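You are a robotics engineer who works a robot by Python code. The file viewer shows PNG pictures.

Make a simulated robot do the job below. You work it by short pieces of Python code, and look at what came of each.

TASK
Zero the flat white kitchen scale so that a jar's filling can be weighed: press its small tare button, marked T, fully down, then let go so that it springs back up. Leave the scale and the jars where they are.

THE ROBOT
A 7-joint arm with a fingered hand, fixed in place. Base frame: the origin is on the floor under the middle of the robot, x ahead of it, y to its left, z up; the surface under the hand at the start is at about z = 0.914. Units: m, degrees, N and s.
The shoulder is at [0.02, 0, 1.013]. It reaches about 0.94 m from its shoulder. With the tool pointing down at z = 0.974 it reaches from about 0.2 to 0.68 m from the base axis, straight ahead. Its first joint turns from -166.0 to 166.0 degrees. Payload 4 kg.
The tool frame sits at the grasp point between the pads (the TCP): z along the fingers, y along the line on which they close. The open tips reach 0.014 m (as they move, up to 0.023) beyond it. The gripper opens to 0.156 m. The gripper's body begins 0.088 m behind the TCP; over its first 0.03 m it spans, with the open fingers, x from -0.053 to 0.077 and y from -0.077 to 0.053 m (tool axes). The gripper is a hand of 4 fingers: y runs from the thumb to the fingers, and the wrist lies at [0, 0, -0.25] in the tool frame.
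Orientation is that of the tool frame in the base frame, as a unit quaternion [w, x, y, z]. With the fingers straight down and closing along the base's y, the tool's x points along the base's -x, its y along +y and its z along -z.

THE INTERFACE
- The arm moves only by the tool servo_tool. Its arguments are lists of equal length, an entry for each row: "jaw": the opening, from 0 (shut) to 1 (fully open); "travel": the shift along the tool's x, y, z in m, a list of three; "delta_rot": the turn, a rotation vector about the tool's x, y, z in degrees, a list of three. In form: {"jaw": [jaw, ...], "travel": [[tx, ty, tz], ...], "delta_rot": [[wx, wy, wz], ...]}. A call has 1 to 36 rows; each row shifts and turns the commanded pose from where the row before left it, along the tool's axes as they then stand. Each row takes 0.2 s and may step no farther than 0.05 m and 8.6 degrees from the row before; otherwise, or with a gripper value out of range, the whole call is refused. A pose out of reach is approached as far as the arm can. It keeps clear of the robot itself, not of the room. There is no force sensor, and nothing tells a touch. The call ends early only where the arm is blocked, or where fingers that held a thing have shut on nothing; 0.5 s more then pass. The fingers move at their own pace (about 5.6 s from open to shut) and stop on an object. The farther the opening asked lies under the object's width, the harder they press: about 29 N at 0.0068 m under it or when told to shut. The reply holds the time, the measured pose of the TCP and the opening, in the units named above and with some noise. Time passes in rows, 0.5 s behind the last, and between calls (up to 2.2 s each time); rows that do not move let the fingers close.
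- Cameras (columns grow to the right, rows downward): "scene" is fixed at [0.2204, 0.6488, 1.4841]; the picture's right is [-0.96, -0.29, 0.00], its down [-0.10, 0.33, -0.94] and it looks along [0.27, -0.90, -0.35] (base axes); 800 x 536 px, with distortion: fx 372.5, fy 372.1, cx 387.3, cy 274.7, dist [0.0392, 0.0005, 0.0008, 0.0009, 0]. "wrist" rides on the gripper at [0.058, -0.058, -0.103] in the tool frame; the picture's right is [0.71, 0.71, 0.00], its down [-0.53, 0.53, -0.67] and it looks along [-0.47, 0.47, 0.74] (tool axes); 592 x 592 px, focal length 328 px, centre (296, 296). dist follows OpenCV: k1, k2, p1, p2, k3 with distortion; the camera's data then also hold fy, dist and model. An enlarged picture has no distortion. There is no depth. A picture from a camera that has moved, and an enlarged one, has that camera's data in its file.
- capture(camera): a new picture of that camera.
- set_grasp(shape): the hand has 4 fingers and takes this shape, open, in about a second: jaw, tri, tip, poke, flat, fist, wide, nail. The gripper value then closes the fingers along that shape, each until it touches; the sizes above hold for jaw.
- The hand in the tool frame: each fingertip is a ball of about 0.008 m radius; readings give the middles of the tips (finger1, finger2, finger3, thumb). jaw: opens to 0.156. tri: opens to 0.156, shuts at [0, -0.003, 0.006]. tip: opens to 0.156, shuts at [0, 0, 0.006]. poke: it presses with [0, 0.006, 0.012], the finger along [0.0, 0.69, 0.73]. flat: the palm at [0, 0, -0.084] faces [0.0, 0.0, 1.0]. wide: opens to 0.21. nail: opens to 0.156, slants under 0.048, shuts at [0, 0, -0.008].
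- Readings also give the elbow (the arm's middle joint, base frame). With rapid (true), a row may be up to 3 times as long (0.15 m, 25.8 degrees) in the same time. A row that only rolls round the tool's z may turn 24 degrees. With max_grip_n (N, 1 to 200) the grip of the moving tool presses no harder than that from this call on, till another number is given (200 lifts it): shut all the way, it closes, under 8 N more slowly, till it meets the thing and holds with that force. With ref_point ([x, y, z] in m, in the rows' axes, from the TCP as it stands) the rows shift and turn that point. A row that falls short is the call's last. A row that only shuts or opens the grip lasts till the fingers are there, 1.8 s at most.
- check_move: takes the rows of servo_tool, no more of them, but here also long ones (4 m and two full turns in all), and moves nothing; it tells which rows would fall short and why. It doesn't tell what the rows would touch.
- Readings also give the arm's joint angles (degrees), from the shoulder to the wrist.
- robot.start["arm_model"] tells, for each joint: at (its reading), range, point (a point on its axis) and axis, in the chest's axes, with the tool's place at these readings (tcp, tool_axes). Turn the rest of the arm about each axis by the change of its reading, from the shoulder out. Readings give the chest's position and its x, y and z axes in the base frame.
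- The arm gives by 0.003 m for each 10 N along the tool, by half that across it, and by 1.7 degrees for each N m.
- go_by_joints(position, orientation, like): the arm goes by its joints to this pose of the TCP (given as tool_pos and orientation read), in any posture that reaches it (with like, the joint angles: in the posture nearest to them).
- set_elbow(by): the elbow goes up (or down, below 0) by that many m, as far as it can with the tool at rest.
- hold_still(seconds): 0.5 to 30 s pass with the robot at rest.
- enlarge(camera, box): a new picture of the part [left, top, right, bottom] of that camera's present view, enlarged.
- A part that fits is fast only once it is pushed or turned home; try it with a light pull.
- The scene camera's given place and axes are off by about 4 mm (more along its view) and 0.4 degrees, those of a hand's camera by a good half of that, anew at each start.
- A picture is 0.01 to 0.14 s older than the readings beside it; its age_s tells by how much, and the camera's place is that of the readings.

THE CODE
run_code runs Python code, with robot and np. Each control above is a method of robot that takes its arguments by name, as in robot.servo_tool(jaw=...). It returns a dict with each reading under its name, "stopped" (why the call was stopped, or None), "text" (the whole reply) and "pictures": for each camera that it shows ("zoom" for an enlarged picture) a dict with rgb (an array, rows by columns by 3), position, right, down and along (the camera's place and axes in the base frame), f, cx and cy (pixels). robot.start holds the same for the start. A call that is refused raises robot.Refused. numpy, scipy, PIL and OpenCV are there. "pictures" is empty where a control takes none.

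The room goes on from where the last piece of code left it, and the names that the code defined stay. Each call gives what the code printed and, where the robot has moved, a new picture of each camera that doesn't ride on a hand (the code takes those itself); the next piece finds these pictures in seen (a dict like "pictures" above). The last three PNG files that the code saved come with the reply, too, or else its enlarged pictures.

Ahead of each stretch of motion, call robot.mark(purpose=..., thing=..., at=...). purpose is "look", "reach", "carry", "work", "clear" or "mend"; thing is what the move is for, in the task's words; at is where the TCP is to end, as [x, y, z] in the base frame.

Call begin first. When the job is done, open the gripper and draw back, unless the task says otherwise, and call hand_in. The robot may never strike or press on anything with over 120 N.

Request:
begin()

```text
The code runs in /workdir/runs/start0.
time: 0.0
tool_pos: [0.4193, -0.242, 1.1415]
orientation: [0.001, 0.0, 1.0, 0.0]
width: 0.1558
shape: jaw
fingertips: [[0.0864, -0.0004, 0.0059], [-0.0004, 0.0862, 0.0061], [-0.086, 0.0003, 0.0058], [-0.0007, -0.0867, 0.0062]]
joint angles: [-96.0, -31.7, -96.2, 72.5, 147.7, -101.6, 81.5]
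elbow: [0.0728, -0.1703, 1.2884]
chest position: [-0.0003, -0.0006, 1.0128]
chest axes: [[1.0, 0.0002, 0.0], [-0.0002, 1.0, 0.0], [0.0, 0.0, 1.0]]
at 0 s; pictures: scene
```

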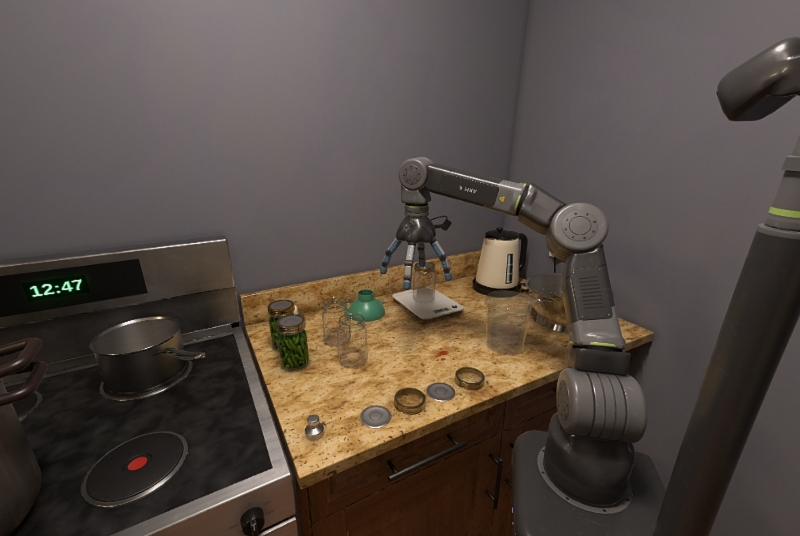

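```python
from PIL import Image
print(robot.start.keys())
print(robot.start['arm_model'])
z=robot.enlarge(camera='scene',box=[380,250,480,330])
Image.fromarray(z['pictures']['zoom']['rgb']).save('z.png')
print({k:v for k,v in z['pictures']['zoom'].items() if k!='rgb'})
w=robot.capture(camera='wrist')
Image.fromarray(w['pictures']['wrist']['rgb']).save('w.png')
print({k:v for k,v in w['pictures']['wrist'].items() if k!='rgb'})
print(w['text'])
```

```text
dict_keys(['stopped', 'text', 'time', 'tool_pos', 'orientation', 'width', 'shape', 'fingertips', 'joint angles', 'elbow', 'chest position', 'chest axes', 'pictures', 'arm_model'])
{'at': [-95.98, -31.73, -96.16, 72.46, 147.72, -101.61, 81.48], 'range': [[-164.0, 164.0], [-84.0, 118.0], [-147.0, 147.0], [2.0, 147.0], [-164.0, 164.0], [-115.0, 55.0], [-172.0, 172.0]], 'point': [[0.02, 0.0, -0.1647], [0.02, 0.0, 0.0], [0.0254, -0.0511, 0.0831], [0.075, -0.1699, 0.2749], [0.1787, -0.2056, 0.3294], [0.4186, -0.2416, 0.3795], [0.4187, -0.2416, 0.3095]], 'axis': [[0.0, 0.0, -1.0], [-0.9946, -0.1041, 0.0], [0.0548, -0.5231, 0.8505], [0.0187, 0.8522, 0.5229], [0.9684, -0.1455, 0.2025], [-0.1486, -0.9889, 0.0001], [0.0013, -0.0003, -1.0]], 'slides': [False, False, False, False, False, False, False], 'tcp': [0.4189, -0.2417, 0.1292], 'tool_axes': [[-1.0, 0.0005, -0.0013], [0.0005, 1.0, -0.0003], [0.0013, -0.0003, -1.0]]}
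{'position': array([0.2204, 0.6488, 1.4841]), 'right': array([-0.957, -0.29 ,  0.   ]), 'down': array([-0.1002,  0.3305, -0.9385]), 'along': array([ 0.2722, -0.8981, -0.3453]), 'f': 2502.2, 'cx': 114.0, 'cy': 166.2, 'age_s': 0.117}
{'position': array([ 0.3615, -0.3001,  1.2457]), 'right': array([-7.071e-01,  7.071e-01, -1.000e-04]), 'down': array([0.5263, 0.5264, 0.6678]), 'along': array([ 0.4722,  0.4721, -0.7444]), 'f': 328.0, 'cx': 296.0, 'cy': 296.0, 'age_s': 0.038}
taken
at 0 s; pictures: z.png, w.png
```

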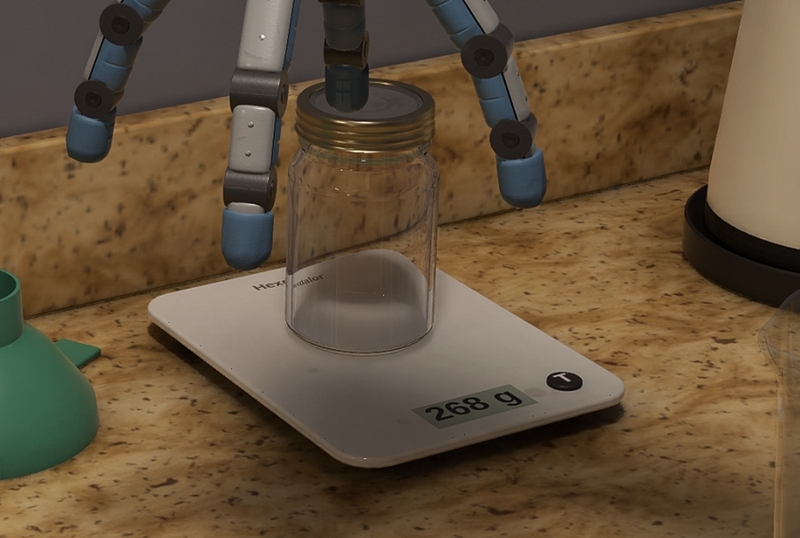

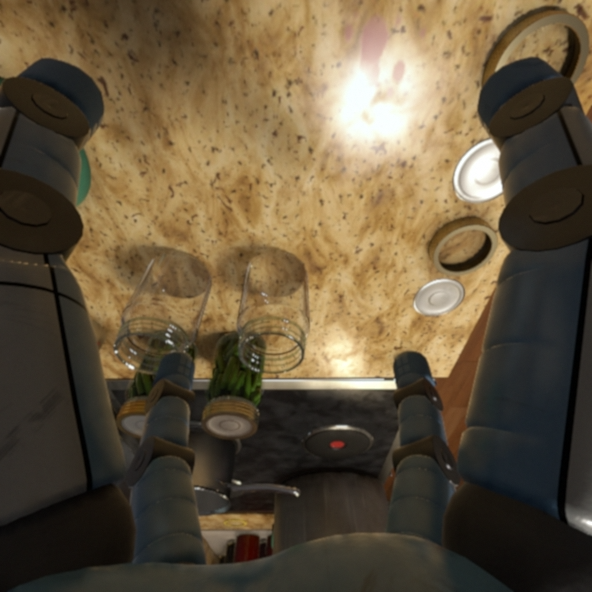

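```python
def ray(p,u,v):
    d=p['along']+p['right']*(u-p['cx'])/p['f']+p['down']*(v-p['cy'])/p['f']
    return np.array(p['position']),d/np.linalg.norm(d)
def onz(p,u,v,zz):
    o,d=ray(p,u,v); return o+d*(zz-o[2])/d[2]
Z0=z['pictures']['zoom']
for n,(u,v) in dict(T=(565,380),c1=(627,395),c2=(362,468),c3=(146,302),jarb=(361,325),jarfront=(361,354),disp=(474,407)).items():
    print(n,[onz(Z0,u,v,h).round(4) for h in (0.925,0.935,0.945)])
z1=robot.enlarge(camera='scene',box=[430,290,480,324]);Z1=z1['pictures']['zoom']
Image.fromarray(Z1['rgb']).save('z1.png');print({k:v for k,v in Z1.items() if k!='rgb'})
z2=robot.enlarge(camera='scene',box=[370,200,610,370]);Z2=z2['pictures']['zoom']
Image.fromarray(Z2['rgb']).save('z2.png');print({k:v for k,v in Z2.items() if k!='rgb'})
```

```text
T [array([ 0.3402, -0.5629,  0.925 ]), array([ 0.338 , -0.5412,  0.935 ]), array([ 0.3359, -0.5195,  0.945 ])]
c1 [array([ 0.3071, -0.5538,  0.925 ]), array([ 0.3055, -0.5323,  0.935 ]), array([ 0.304 , -0.5108,  0.945 ])]
c2 [array([ 0.4219, -0.4328,  0.925 ]), array([ 0.4183, -0.4135,  0.935 ]), array([ 0.4147, -0.3941,  0.945 ])]
c3 [array([ 0.5795, -0.5984,  0.925 ]), array([ 0.5731, -0.5761,  0.935 ]), array([ 0.5667, -0.5538,  0.945 ])]
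jarb [array([ 0.4571, -0.602 ,  0.925 ]), array([ 0.4528, -0.5796,  0.935 ]), array([ 0.4486, -0.5573,  0.945 ])]
jarfront [array([ 0.4493, -0.5641,  0.925 ]), array([ 0.4452, -0.5424,  0.935 ]), array([ 0.4411, -0.5207,  0.945 ])]
disp [array([ 0.3807, -0.5166,  0.925 ]), array([ 0.3778, -0.4958,  0.935 ]), array([ 0.3749, -0.4749,  0.945 ])]
{'position': array([0.2204, 0.6488, 1.4841]), 'right': array([-0.957, -0.29 ,  0.   ]), 'down': array([-0.1002,  0.3305, -0.9385]), 'along': array([ 0.2722, -0.8981, -0.3453]), 'f': 5878.2, 'cx': -665.7, 'cy': -240.2, 'age_s': 0.117}
{'position': array([0.2204, 0.6488, 1.4841]), 'right': array([-0.957, -0.29 ,  0.   ]), 'down': array([-0.1002,  0.3305, -0.9385]), 'along': array([ 0.2722, -0.8981, -0.3453]), 'f': 1179.5, 'cx': 80.1, 'cy': 236.4, 'age_s': 0.117}
at 0 s; pictures: z1.png, z2.png
```

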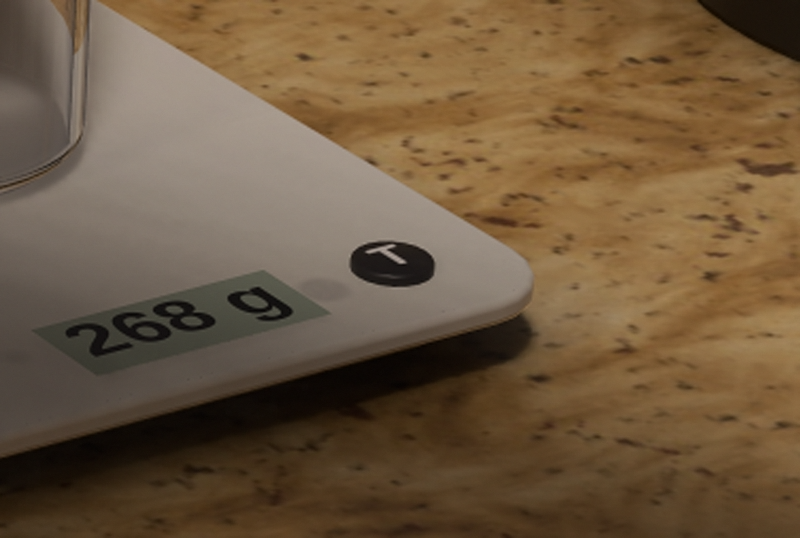

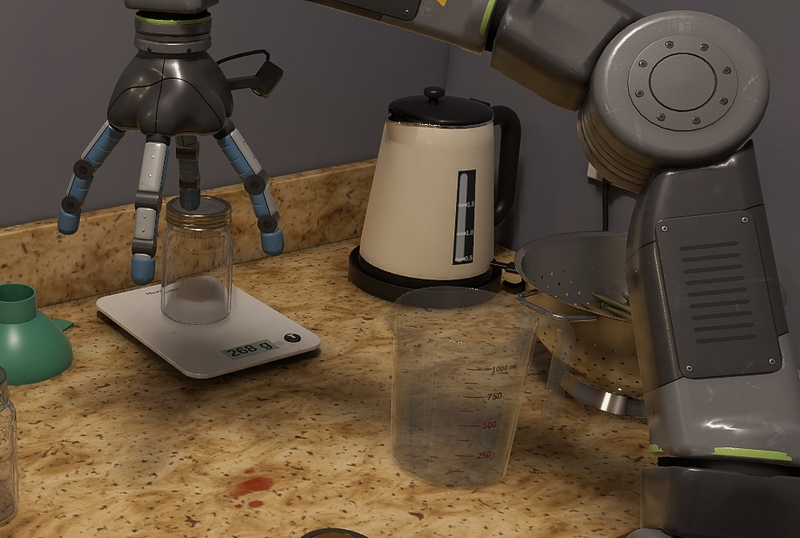

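```python
for n,(u,v,h) in dict(jug=(450,462,0.914),kettle=(425,278,0.914),col=(610,395,0.914),funnel=(20,360,0.914)).items():
    print(n,onz(Z2,u,v,h).round(3))
def height_at(p,u,v,xy):
    o,d=ray(p,u,v); t=np.dot(np.array(xy)-o[:2],d[:2])/np.dot(d[:2],d[:2]); return o+t*d
print('jar top',height_at(Z2,198,206,[0.453,-0.58]))
print('jug top',height_at(Z2,462,308,onz(Z2,450,462,0.914)[:2]))
print('kettle top',height_at(Z2,434,90,onz(Z2,425,278,0.914)[:2]))
robot.mark(purpose='reach',thing='tare button',at=[0.338,-0.53,1.02])
r=robot.set_grasp(shape='poke');print(r['text'])
w=robot.capture(camera='wrist');Image.fromarray(w['pictures']['wrist']['rgb']).save('w.png')
z=robot.enlarge(camera='scene',box=[350,190,500,310]);Image.fromarray(z['pictures']['zoom']['rgb']).save('z.png')
```

```text
jug [ 0.169 -0.357  0.914]
kettle [ 0.204 -0.814  0.914]
col [ 0.013 -0.541  0.914]
funnel [ 0.619 -0.442  0.914]
jar top [ 0.45556162 -0.57950957  1.06252905]
jug top [ 0.1751255  -0.3572046   1.06772823]
kettle top [ 0.2168296  -0.81451318  1.15780239]
time: 1.6
tool_pos: [0.4193, -0.2421, 1.1416]
orientation: [0.001, 0.0, 1.0, 0.0]
width: 0.0
shape: poke
fingertips: [[0.0211, 0.0005, -0.0297], [0.0004, 0.0216, -0.0275], [-0.0209, 0.0003, -0.0311], [-0.0005, 0.0014, 0.0052]]
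joint angles: [-96.0, -31.7, -96.2, 72.4, 147.7, -101.6, 81.5]
elbow: [0.0728, -0.1703, 1.2884]
chest position: [-0.0003, -0.0006, 1.0128]
chest axes: [[1.0, 0.0, 0.0], [0.0, 1.0, 0.0], [0.0, 0.0, 1.0]]
at 2 s; pictures: scene, w.png, z.png
```

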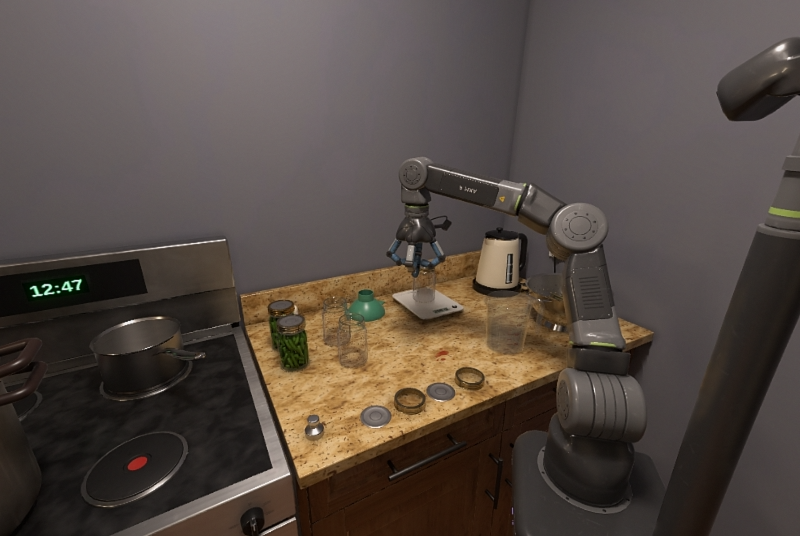

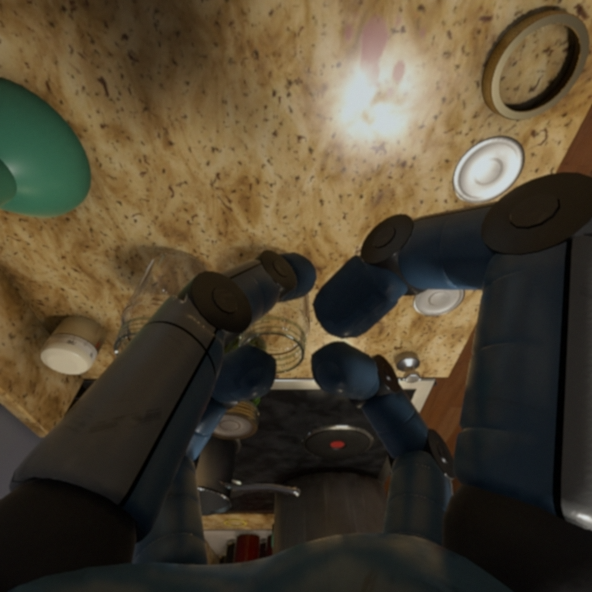

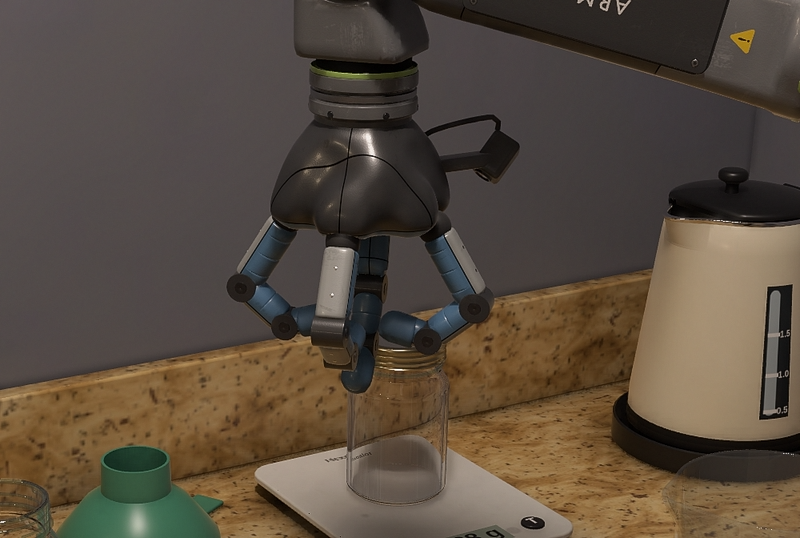

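```python
from scipy.spatial.transform import Rotation as Ro
def Rq(q): return Ro.from_quat([q[1],q[2],q[3],q[0]])
cmdP=np.array(r['tool_pos']);cmdR=Rq(r['orientation'])
def rows(Ps,Rs,jaw=0.0):
    p,R=cmdP,cmdR;T=[];W=[]
    for P,Q in zip(Ps,Rs):
        T.append(R.inv().apply(np.array(P)-p).tolist());W.append(np.degrees((R.inv()*Q).as_rotvec()).tolist());p,R=np.array(P),Q
    return dict(jaw=[jaw]*len(T),travel=T,delta_rot=W)
Rdown=Rq([0,0,1,0])
goal=np.array([0.335,-0.53,1.01]);N=11
s=(1-np.cos(np.pi*np.arange(1,N+1)/N))/2
s=0.7*s+0.3*np.arange(1,N+1)/N
ctrl=np.array([0.35,-0.43,1.12])
Ps=[(1-a)**2*cmdP+2*a*(1-a)*ctrl+a*a*goal for a in s]
Rs=[Ro.from_euler('z',45*a,degrees=True)*Rdown for a in s]
rw=rows(Ps,Rs)
print(np.linalg.norm(rw['travel'],axis=1).round(3))
c=robot.check_move(**rw);print(c['text'])
```

```text
[0.017 0.027 0.035 0.04  0.042 0.042 0.039 0.034 0.028 0.021 0.012]
every row is in reach
fingertips at the last pose, as now bent (base frame): [[0.32, -0.544, 1.041], [0.319, -0.514, 1.039], [0.349, -0.515, 1.042], [0.334, -0.529, 1.006]]
at 2 s; pictures: scene
```

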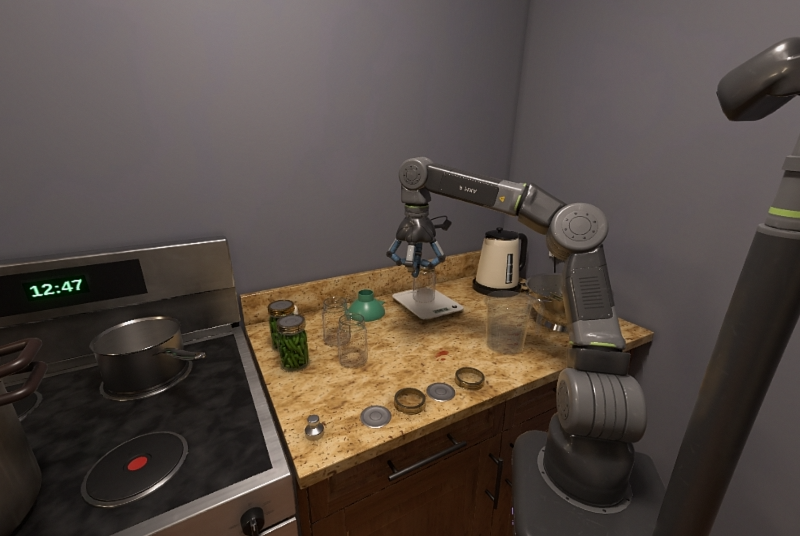

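```python
def go(Ps,Rs):
    global cmdP,cmdR
    r=robot.servo_tool(**rows(Ps,Rs,1.0));cmdP,cmdR=np.array(Ps[-1]),Rs[-1];print(r['text'],r['stopped']);return r
robot.mark(purpose='reach',thing='tare button',at=goal.tolist())
r=go(Ps,Rs)
w=robot.capture(camera='wrist');W1=w['pictures']['wrist'];Image.fromarray(W1['rgb']).save('w.png')
z=robot.enlarge(camera='scene',box=[400,240,520,330]);Z3=z['pictures']['zoom'];Image.fromarray(Z3['rgb']).save('z.png')
```

```text
time: 4.5
tool_pos: [0.3339, -0.5287, 1.0128]
orientation: [0.0, -0.382, 0.924, -0.001]
width: 0.0
shape: poke
fingertips: [[0.0233, 0.0005, -0.0318], [0.0004, 0.0226, -0.0326], [-0.0226, 0.0, -0.032], [-0.0003, 0.0, 0.006]]
joint angles: [-94.8, -59.1, -104.6, 46.8, 122.1, -101.1, 5.8]
elbow: [0.0799, -0.2815, 1.1735]
joints allow a turn about the tool's z of: [170.0, -180.0]
chest position: [-0.0003, -0.0006, 1.0128]
chest axes: [[1.0, 0.0, 0.0], [0.0, 1.0, 0.0], [0.0, 0.0, 1.0]] None
at 5 s; pictures: scene, w.png, z.png
```

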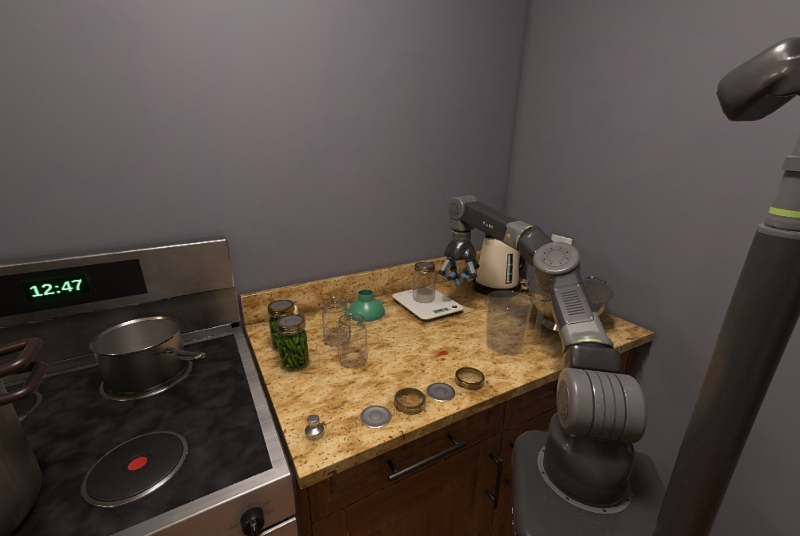

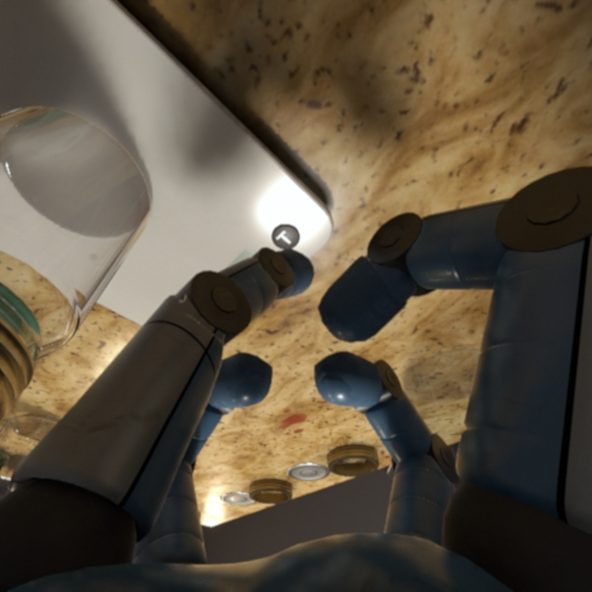

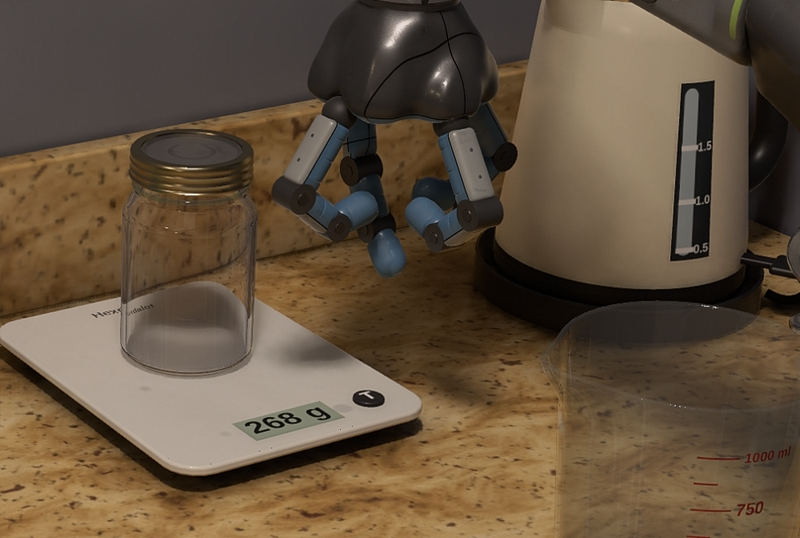

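```python
zz=robot.enlarge(camera='wrist',box=[240,200,340,300]);W2=zz['pictures']['zoom'];Image.fromarray(W2['rgb']).save('w2.png');print(zz['text']);print({k:v for k,v in W2.items() if k!='rgb'},W2['rgb'].shape)
z=robot.enlarge(camera='scene',box=[425,270,495,318]);Z4=z['pictures']['zoom'];Image.fromarray(Z4['rgb']).save('z.png')
z=robot.enlarge(camera='scene',box=[430,190,640,370]);Z5=z['pictures']['zoom'];Image.fromarray(Z5['rgb']).save('z5.png')
def tri(rs):
    A=sum(np.eye(3)-np.outer(d,d) for o,d in rs);b=sum((np.eye(3)-np.outer(d,d))@o for o,d in rs)
    x=np.linalg.solve(A,b);return x,[((np.eye(3)-np.outer(d,d))@(o-x)).round(4) for o,d in rs]
def proj(p,X):
    d=np.array(X)-p['position'];return np.array([p['cx']+p['f']*d@p['right']/(d@p['along']),p['cy']+p['f']*d@p['down']/(d@p['along'])])
print(tri([ray(W1,285.5,237),ray(Z3,368,397)]))
print({k:v for k,v in W1.items() if k!='rgb'})
print({k:v for k,v in zz.items() if k!='pictures'})
```

```text
5.92 times; it has an f, cx and cy of its own
{'position': array([ 0.333 , -0.6103,  1.1153]), 'right': array([-1.e+00, -3.e-04, -1.e-04]), 'down': array([-4.000e-04,  7.450e-01,  6.671e-01]), 'along': array([-2.000e-04,  6.671e-01, -7.450e-01]), 'f': 1941.8, 'cx': 331.5, 'cy': 568.3, 'age_s': 0.042} (592, 592, 3)
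(array([ 0.33724461, -0.50878433,  0.95025273]), [array([0.0018, 0.0001, 0.0001]), array([-0.0018, -0.0001, -0.0001])])
{'position': array([ 0.333 , -0.6103,  1.1153]), 'right': array([-1.e+00, -3.e-04, -1.e-04]), 'down': array([-4.000e-04,  7.450e-01,  6.671e-01]), 'along': array([-2.000e-04,  6.671e-01, -7.450e-01]), 'f': 328.0, 'cx': 296.0, 'cy': 296.0, 'age_s': 0.042}
{'stopped': None, 'text': '5.92 times; it has an f, cx and cy of its own', '5.92 times; it has an f, cx and cy of its own': ''}
at 5 s; pictures: w2.png, z.png, z5.png
```

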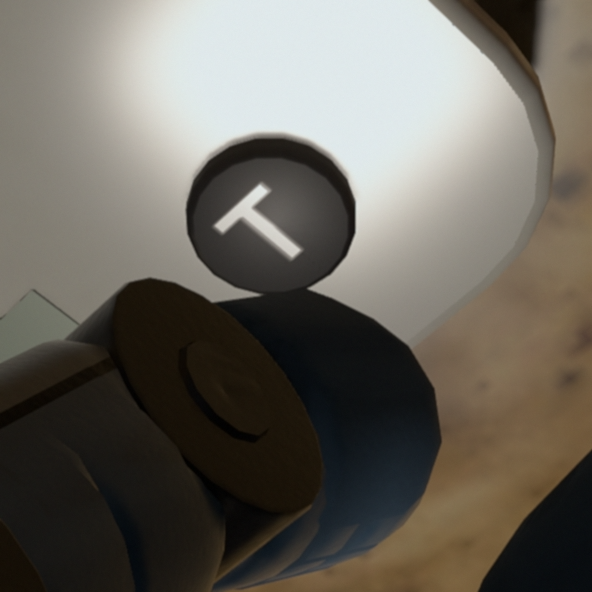

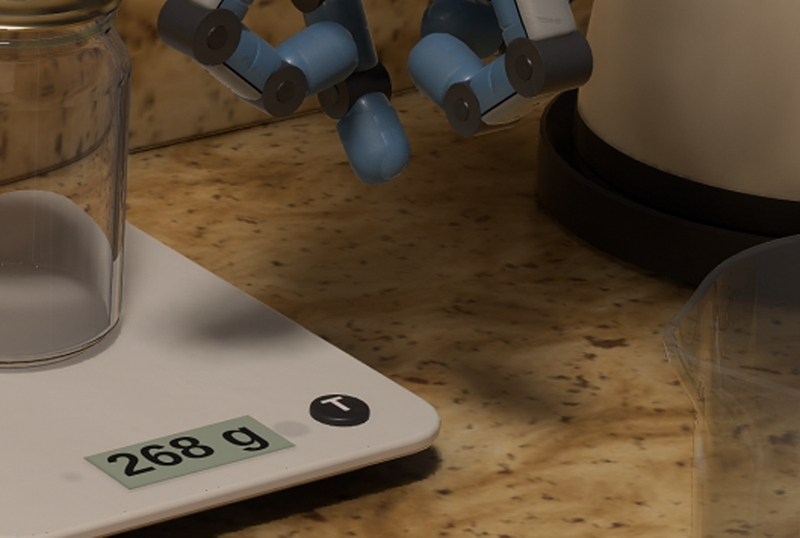

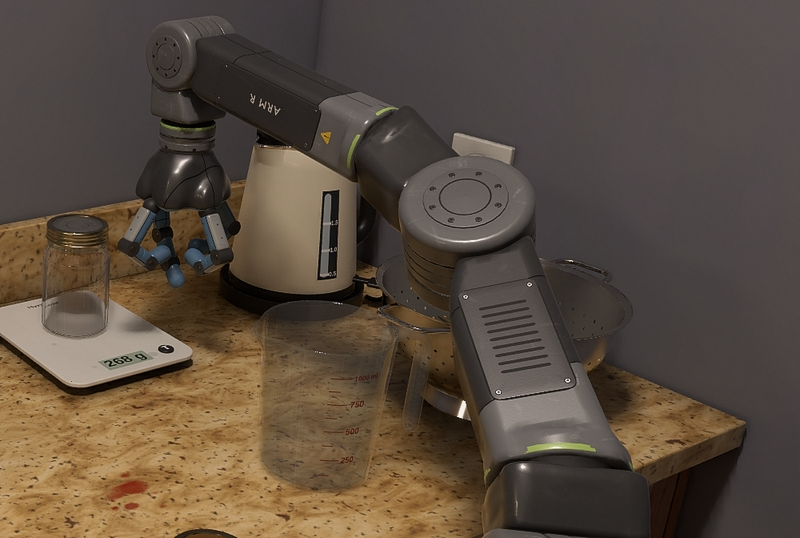

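```python
tp=np.array(r['tool_pos']);R=Rq(r['orientation'])
for f in r['fingertips']:
    X=tp+R.apply(f);print(X.round(4),proj(Z4,X).round(1),proj(W1,X).round(1),proj(W2,X).round(1))
print(Z4['f'])
B,res=tri([ray(W2,272,224),ray(Z4,339.5,408)]);print(B,res)
print('dia wrist',168/W2['f']*((B-W2['position'])@W2['along']),'dia scene',85/Z1['f']*((B-Z1['position'])@Z1['along']))
print('jug rim',[onz(Z5,u,v,1.068).round(3) for u,v in [(258,322),(397,325),(330,300),(330,347)]])
print('jar',onz(Z0,361,325,0.947))
c=robot.check_move(**rows([[0.338,-0.51,0.985],[0.338,-0.51,0.957]],[cmdR]*2,1.0));print(c)
```

```text
[ 0.317  -0.5447  1.0446] [435.   80.2] [350.3 301.8] [653.  602.5]
[ 0.3176 -0.5129  1.0454] [421.3 114.2] [339.  368.6] [586.  997.8]
[ 0.3499 -0.5127  1.0448] [310.5 104.9] [248.9 367.6] [ 52.6 992.1]
[ 0.3341 -0.5285  1.0068] [362.7 210.5] [293.3 268.3] [315.3 404.2]
4173.2
[ 0.33693374 -0.50840588  0.9505495 ] [array([0.0019, 0.0001, 0.0001]), array([-0.0019, -0.0001, -0.0001])]
dia wrist 0.01649994839822149 dia scene 0.018151062694579938
jug rim [array([ 0.236, -0.336,  1.068]), array([ 0.113, -0.366,  1.068]), array([ 0.172, -0.41 ,  1.068]), array([ 0.172, -0.298,  1.068])]
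jar [ 0.44774742 -0.55279566  0.947     ]
{'stopped': None, 'text': 'every row is in reach\nfingertips at the last pose, as now bent (base frame): [[0.321, -0.526, 0.99], [0.321, -0.493, 0.99], [0.354, -0.493, 0.99], [0.337, -0.509, 0.952]]', 'every row is in reach': '', 'fingertips at the last pose, as now bent (base frame)': [[0.321, -0.526, 0.99], [0.321, -0.493, 0.99], [0.354, -0.493, 0.99], [0.337, -0.509, 0.952]], 'pictures': {}}
at 5 s; pictures: scene
```

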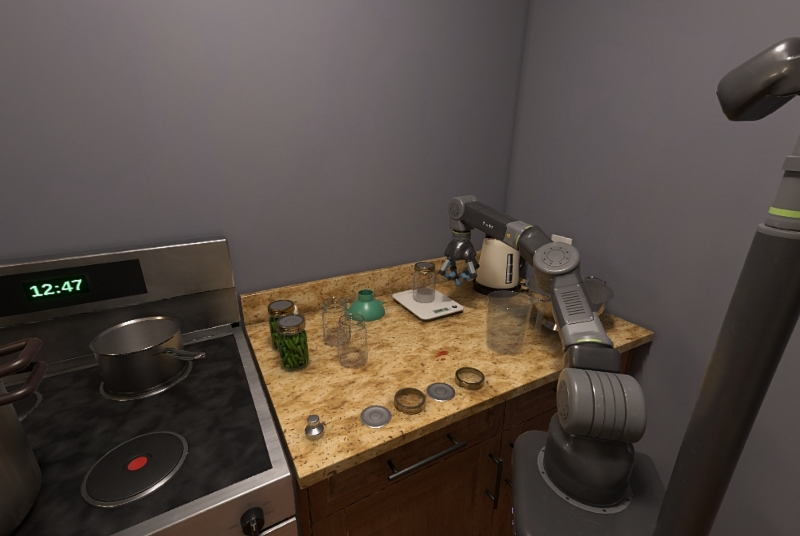

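```python
for dw in [(0,0),(5,25)]:
    B,res=tri([ray(W2,272-dw[0]*0.8,224-dw[1]*0.8),ray(Z4,339.5-18,408+53)]);print(B,res)
    print('dia wrist',168/W2['f']*((B-W2['position'])@W2['along']),'dia scene',85/Z1['f']*((B-Z1['position'])@Z1['along']))
import cv2
zz=robot.enlarge(camera='wrist',box=[200,220,400,420]);W3=zz['pictures']['zoom']
def overlay(p,r,name,off=(0,0)):
    im=p['rgb'].copy();tp=np.array(r['tool_pos']);R=Rq(r['orientation'])
    for f in r['fingertips']:
        X=tp+R.apply(f);u=proj(p,X)+off;rad=0.008*p['f']/((X-p['position'])@p['along'])
        cv2.circle(im,tuple(int(round(a)) for a in u),int(rad),(255,0,0),1)
    Image.fromarray(im).save(name)
r2=dict(r);r2['tool_pos']=W3['position']-R.apply([0.058,-0.058,-0.103])
overlay(W3,r2,'o1.png');overlay(Z4,r2,'o2.png',(18,-53));print(r2['tool_pos'])
k=Z5['f']/Z4['f']
jb=onz(Z5,320-18*k,462+53*k,0.914);print('jug',jb,height_at(Z5,328-18*k,323+53*k,jb[:2]))
```

```text
[ 0.33886667 -0.49953815  0.93649539] [array([0.0005, 0.    , 0.    ]), array([-0.0005, -0.    , -0.    ])]
dia wrist 0.017917591188336364 dia scene 0.01811368180855547
[ 0.33916923 -0.50145149  0.93558829] [array([0.0006, 0.    , 0.    ]), array([-0.0006, -0.    , -0.    ])]
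dia wrist 0.0178656234611491 dia scene 0.01814424987556536
[ 0.33318993 -0.52846623  1.01214866]
jug [ 0.16881079 -0.33844458  0.914     ] [ 0.1768548  -0.33879925  1.0589523 ]
at 5 s; pictures: o1.png, o2.png
```

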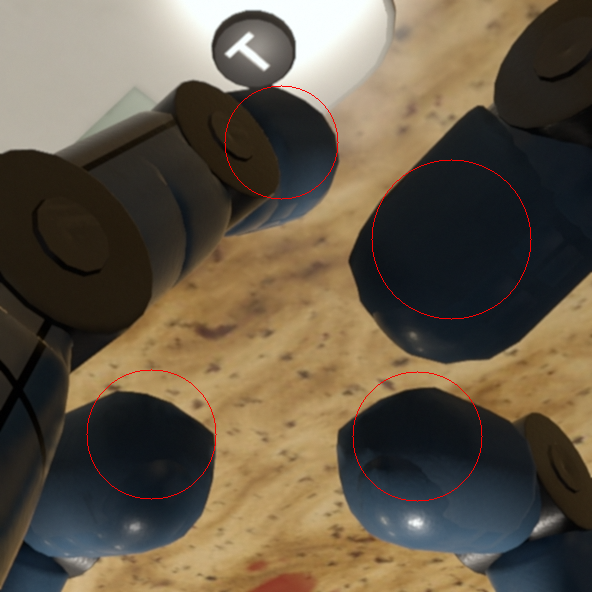

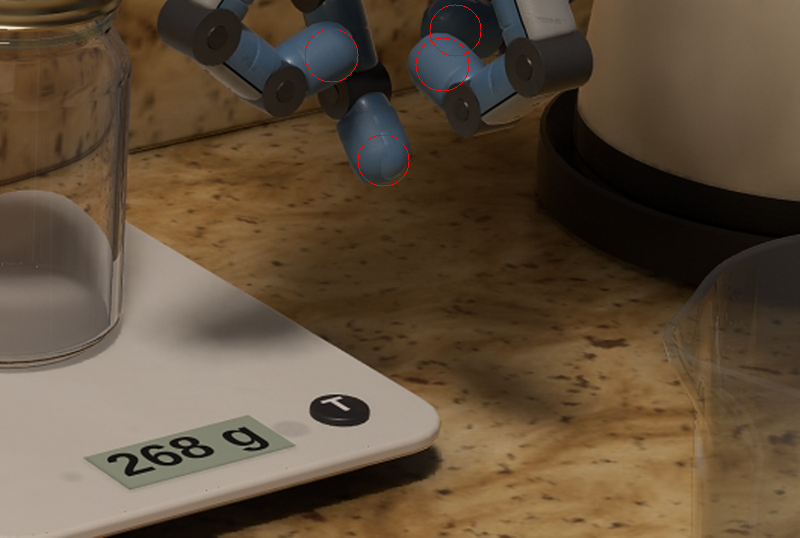

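```python
M=robot.start['arm_model'];C=np.array([0,0,1.013])
def fk(q):
    Rr=Ro.identity();t=np.zeros(3);pts=[];ax=[]
    for i in range(7):
        p=Rr.apply(M['point'][i])+t;a=Rr.apply(M['axis'][i]);pts.append(p+C);ax.append(a)
        Q=Ro.from_rotvec(a/np.linalg.norm(a)*np.radians(q[i]-M['at'][i]));Rr=Q*Rr;t=Q.apply(t-p)+p
    return Rr.apply(M['tcp'])+t+C,Rr*Ro.from_matrix(np.array(M['tool_axes']).T),np.array(pts),np.array(ax)
def ik(q,P,Q):
    q=np.array(q,float)
    for _ in range(60):
        p,Rr,pts,ax=fk(q);J=np.vstack([np.cross(ax,p-pts).T,ax.T]);e=np.r_[P-p,(Q*Rr.inv()).as_rotvec()]
        q+=np.degrees(np.linalg.pinv(J)@e)*0.2
    return q
q=M['at']
for P,Q in zip(Ps,Rs): q=ik(q,P,Q)
print(q.round(1),fk(q)[2][3]);print(r['joint angles'],fk(r['joint angles'])[2].round(3),fk(r['joint angles'])[3][3])
q2=ik(r['joint angles'],np.array([0.339,-0.5,0.945]),cmdR);print(q2.round(1),fk(q2)[2].round(3),fk(q2)[3][3])
```

```text
[ -95.3  -59.4 -104.8   46.1  122.  -101.2    5.5] [ 0.08205645 -0.28075689  1.17043391]
[-94.8, -59.1, -104.6, 46.8, 122.1, -101.1, 5.8] [[ 0.02   0.     0.848]
 [ 0.02   0.     1.013]
 [ 0.027 -0.084  1.063]
 [ 0.08  -0.28   1.172]
 [ 0.145 -0.375  1.214]
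 [ 0.334 -0.528  1.262]
 [ 0.334 -0.528  1.192]] [0.20965063 0.51628776 0.8303689 ]
[ -87.1  -59.9 -103.8   65.7  122.8  -91.1   14.4] [[ 0.02   0.     0.848]
 [ 0.02   0.     1.013]
 [ 0.016 -0.084  1.062]
 [ 0.042 -0.288  1.168]
 [ 0.126 -0.374  1.191]
 [ 0.339 -0.5    1.195]
 [ 0.339 -0.5    1.125]] [0.26228844 0.47390306 0.84061859]
at 5 s; pictures: none, as the robot has not moved
```

```python
goal=np.array([0.3395,-0.501,0.957]);N=6
s=(1-np.cos(np.pi*np.arange(1,N+1)/N))/2
ctrl=np.array([0.3395,-0.501,0.985])
robot.mark(purpose='reach',thing='tare button',at=goal.tolist())
r=go([(1-a)**2*cmdP+2*a*(1-a)*ctrl+a*a*goal for a in s],[cmdR]*N)
def look():
    global Wz,Sz
    Wz=robot.enlarge(camera='wrist',box=[200,170,380,350])['pictures']['zoom'];Image.fromarray(Wz['rgb']).save('w.png')
    Sz=robot.enlarge(camera='scene',box=[425,283,480,321])['pictures']['zoom'];Image.fromarray(Sz['rgb']).save('z.png')
    print('tcp by camera',(Wz['position']-cmdR.apply([0.058,-0.058,-0.103])).round(4))
look()
```

```text
time: 6.3
tool_pos: [0.3392, -0.5014, 0.959]
orientation: [0.0, -0.382, 0.924, -0.001]
width: 0.0
shape: poke
fingertips: [[0.0233, 0.0005, -0.0318], [0.0004, 0.0226, -0.0326], [-0.0226, 0.0, -0.032], [-0.0003, 0.0, 0.006]]
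joint angles: [-87.5, -59.8, -102.6, 64.0, 122.3, -92.9, 14.0]
elbow: [0.043, -0.2906, 1.1691]
joints allow a turn about the tool's z of: [170.0, -190.0]
chest position: [-0.0003, -0.0006, 1.0128]
chest axes: [[1.0, 0.0, 0.0], [0.0, 1.0, 0.0], [0.0, 0.0, 1.0]] None
tcp by camera [ 0.339  -0.5012  0.9575]
at 6 s; pictures: scene, w.png, z.png
```

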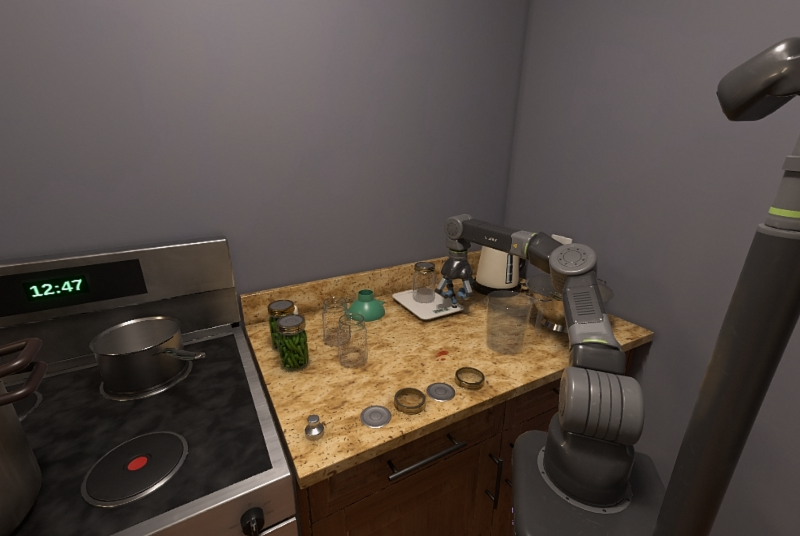

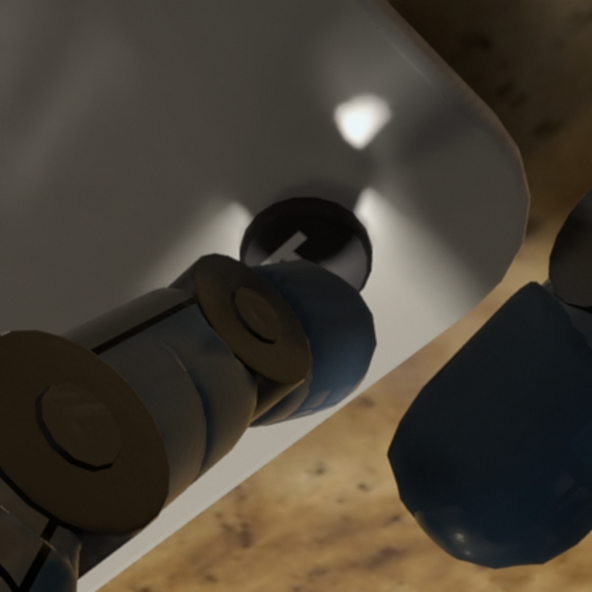

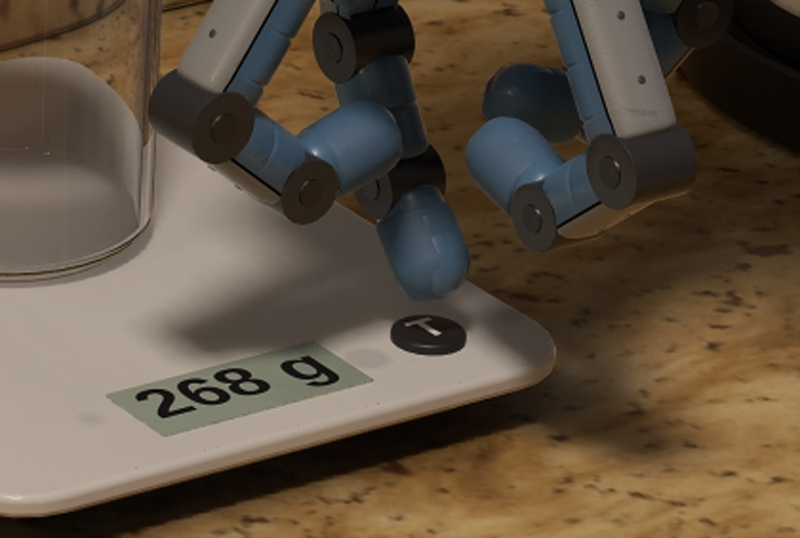

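```python
print(onz(Wz,307,260,0.9355))
goal=np.array([0.340,-0.501,0.9425]);N=6
s=[0.25,0.5,0.68,0.82,0.93,1.0]
robot.mark(purpose='work',thing='tare button',at=goal.tolist())
r=go([cmdP+(goal-cmdP)*a for a in s],[cmdR]*N)
look()
```

```text
[ 0.34026983 -0.50022794  0.9355    ]
time: 8.1
tool_pos: [0.3394, -0.5005, 0.9474]
orientation: [0.001, -0.382, 0.924, -0.002]
width: 0.0
shape: poke
fingertips: [[0.0233, 0.0005, -0.0318], [0.0004, 0.0226, -0.0326], [-0.0226, 0.0, -0.032], [0.0001, 0.0021, 0.0051]]
joint angles: [-86.9, -60.5, -102.6, 65.6, 121.7, -91.4, 14.8]
elbow: [0.0417, -0.2911, 1.1669]
joints allow a turn about the tool's z of: [170.0, -190.0]
chest position: [-0.0004, -0.0005, 1.0128]
chest axes: [[1.0, 0.0, 0.0001], [0.0, 1.0, -0.0001], [-0.0001, 0.0001, 1.0]] None
tcp by camera [ 0.3393 -0.4992  0.9467]
at 8 s; pictures: scene, w.png, z.png
```

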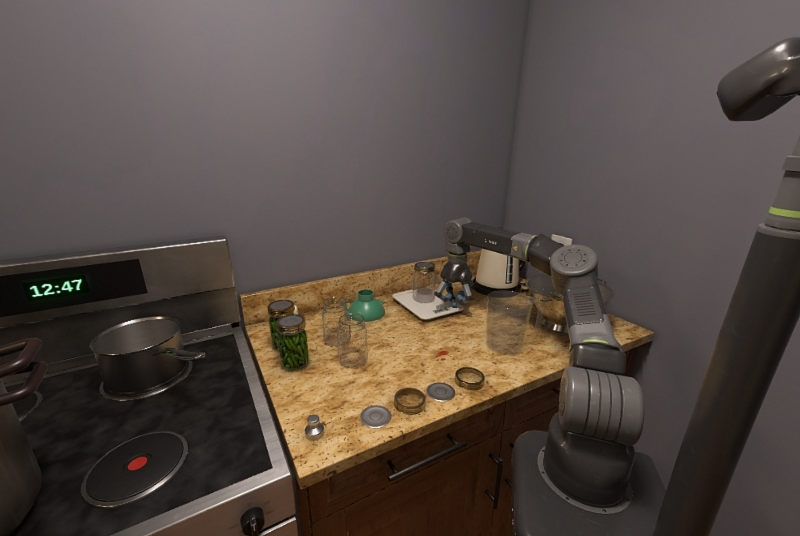

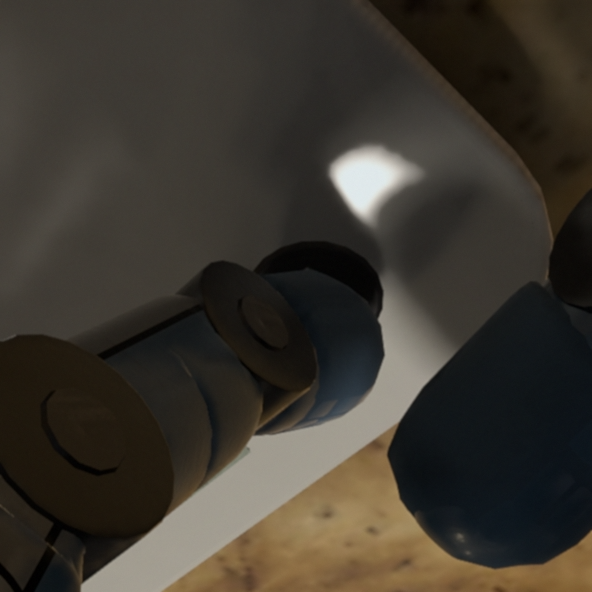

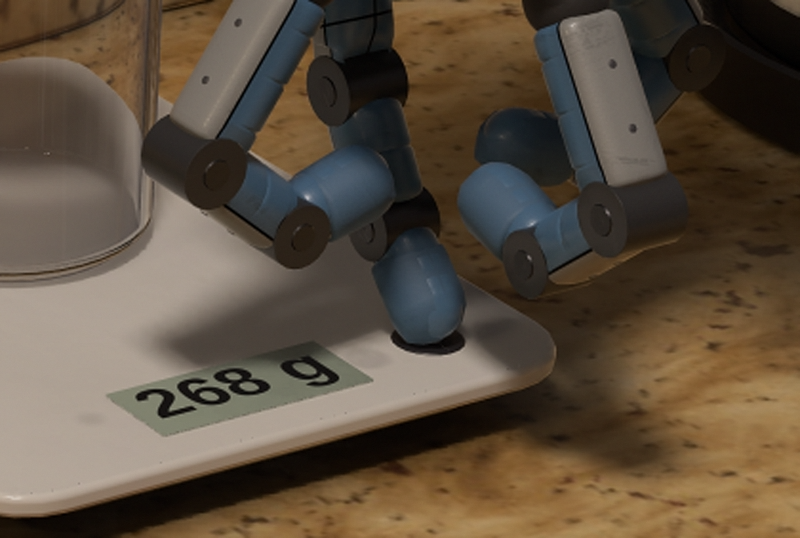

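```python
a=robot.enlarge(camera='scene',box=[446,301,464,313])['pictures']['zoom'];A1=a
Image.fromarray((255*(a['rgb']/255.)**0.6).astype('uint8')).save('z.png')
b=robot.enlarge(camera='wrist',box=[265,230,335,300])['pictures']['zoom']
Image.fromarray((255*(b['rgb']/255.)**0.45).astype('uint8')).save('w.png')
print((b['position']-cmdR.apply([0.058,-0.058,-0.103])).round(4),a['f'])
```

```text
[ 0.3393 -0.4992  0.9467] 5892.2
at 8 s; pictures: z.png, w.png
```

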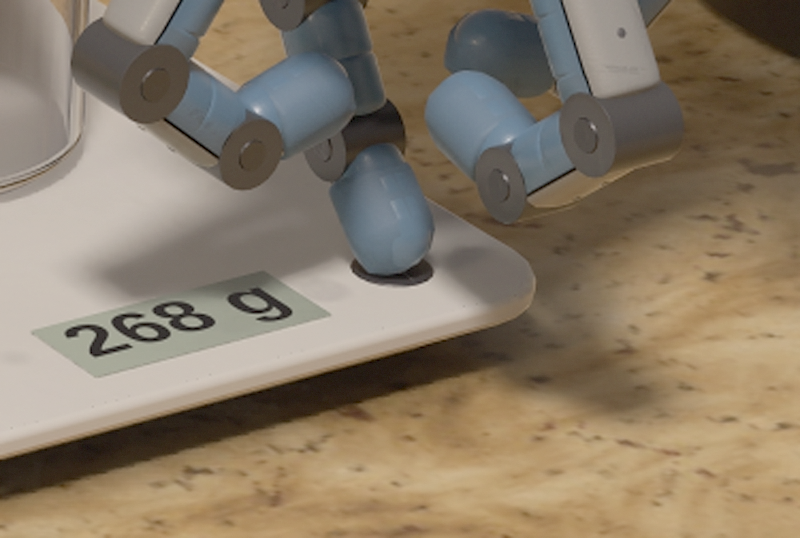

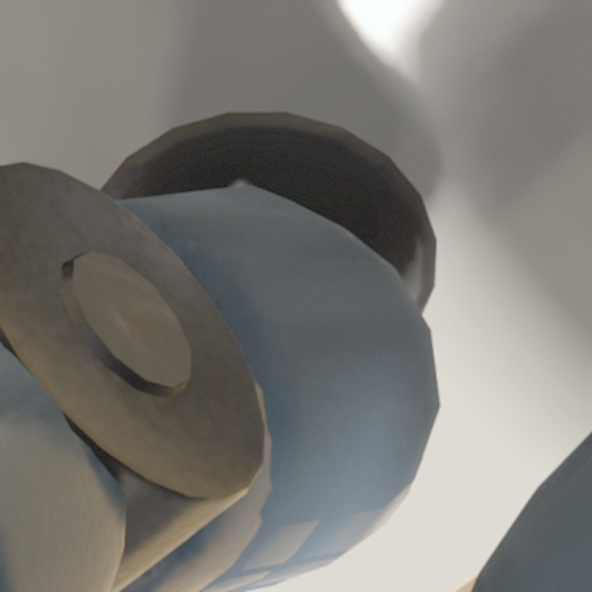

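```python
goal=cmdP+[0,0,-0.0025]
robot.mark(purpose='work',thing='tare button',at=goal.tolist())
r=go([cmdP+(goal-cmdP)*a for a in (0.5,1)],[cmdR]*2)
a=robot.enlarge(camera='scene',box=[446,301,464,313])['pictures']['zoom']
both=np.hstack([A1['rgb'][220:310,335:455],a['rgb'][220:310,335:455]])
Image.fromarray((255*(both/255.)**0.6).astype('uint8')).resize((1200,450),Image.BICUBIC).save('cmp.png')
Image.fromarray(a['rgb']).save('z.png')
b=robot.enlarge(camera='wrist',box=[265,230,335,300])['pictures']['zoom']
Image.fromarray((255*(b['rgb']/255.)**0.45).astype('uint8')).save('w.png')
print((b['position']-cmdR.apply([0.058,-0.058,-0.103])).round(4))
```

```text
time: 9.2
tool_pos: [0.3393, -0.5005, 0.9473]
orientation: [0.002, -0.381, 0.924, -0.004]
width: 0.0
shape: poke
fingertips: [[0.0233, 0.0005, -0.0318], [0.0004, 0.0226, -0.0326], [-0.0226, 0.0, -0.032], [-0.0004, 0.0009, 0.0059]]
joint angles: [-86.9, -60.5, -102.5, 65.7, 121.7, -91.4, 14.8]
elbow: [0.0417, -0.2911, 1.1669]
joints allow a turn about the tool's z of: [170.0, -190.0]
chest position: [-0.0004, -0.0005, 1.0128]
chest axes: [[1.0, 0.0, 0.0001], [0.0, 1.0, -0.0002], [-0.0001, 0.0002, 1.0]] None
[ 0.3391 -0.4991  0.9466]
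at 9 s; pictures: scene, cmp.png, z.png, w.png
```

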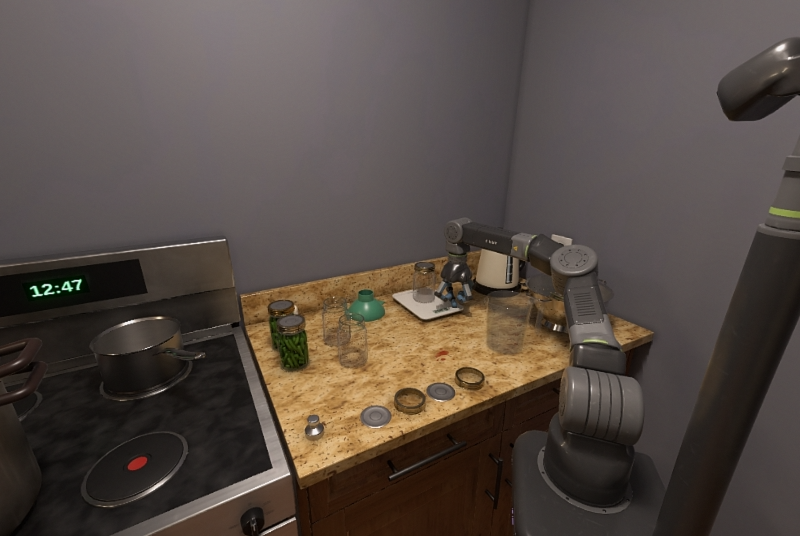

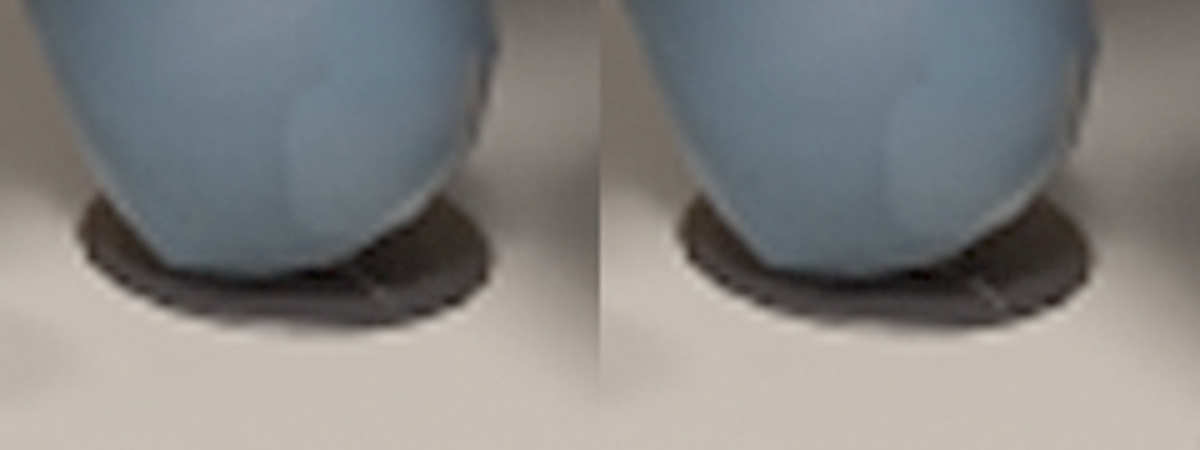

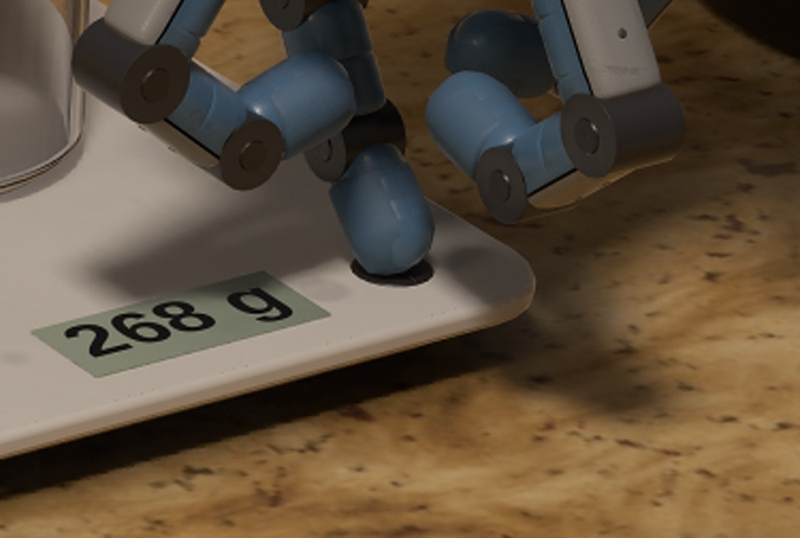

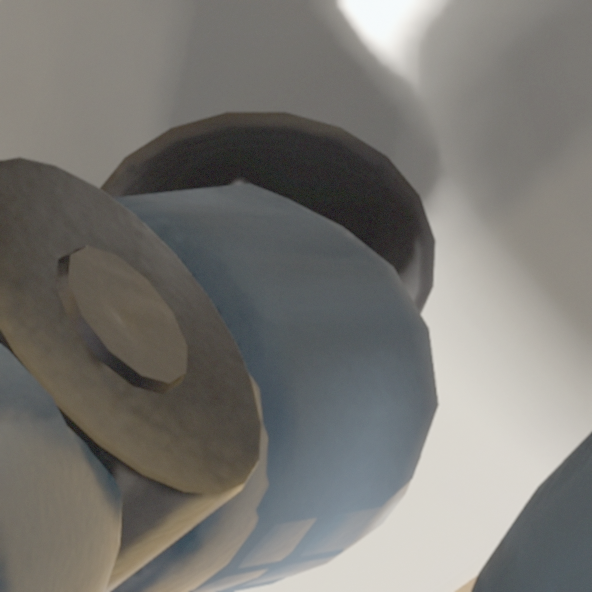

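```python
goal=np.array([0.340,-0.501,1.11]);N=8
s=(1-np.cos(np.pi*np.arange(1,N+1)/N))/2
robot.mark(purpose='clear',thing='tare button',at=goal.tolist())
r=go([cmdP+(goal-cmdP)*a for a in s],[cmdR]*N)
a=robot.enlarge(camera='scene',box=[430,290,480,324])['pictures']['zoom'];Image.fromarray(a['rgb']).save('z.png')
a=robot.enlarge(camera='scene',box=[370,200,610,370])['pictures']['zoom'];Image.fromarray(a['rgb']).save('z2.png')
```

```text
time: 11.4
tool_pos: [0.3376, -0.5005, 1.1112]
orientation: [0.0, -0.383, 0.924, -0.001]
width: 0.0
shape: poke
fingertips: [[0.0233, 0.0005, -0.0318], [0.0004, 0.0226, -0.0326], [-0.0226, 0.0, -0.032], [0.0001, -0.0002, 0.0061]]
joint angles: [-104.9, -54.8, -103.0, 29.3, 119.0, -114.3, 1.5]
elbow: [0.123, -0.2539, 1.1971]
joints allow a turn about the tool's z of: [170.0, -170.0]
chest position: [-0.0003, -0.0006, 1.0128]
chest axes: [[1.0, 0.0, 0.0], [0.0, 1.0, 0.0], [0.0, 0.0, 1.0]] None
at 11 s; pictures: scene, z.png, z2.png
```

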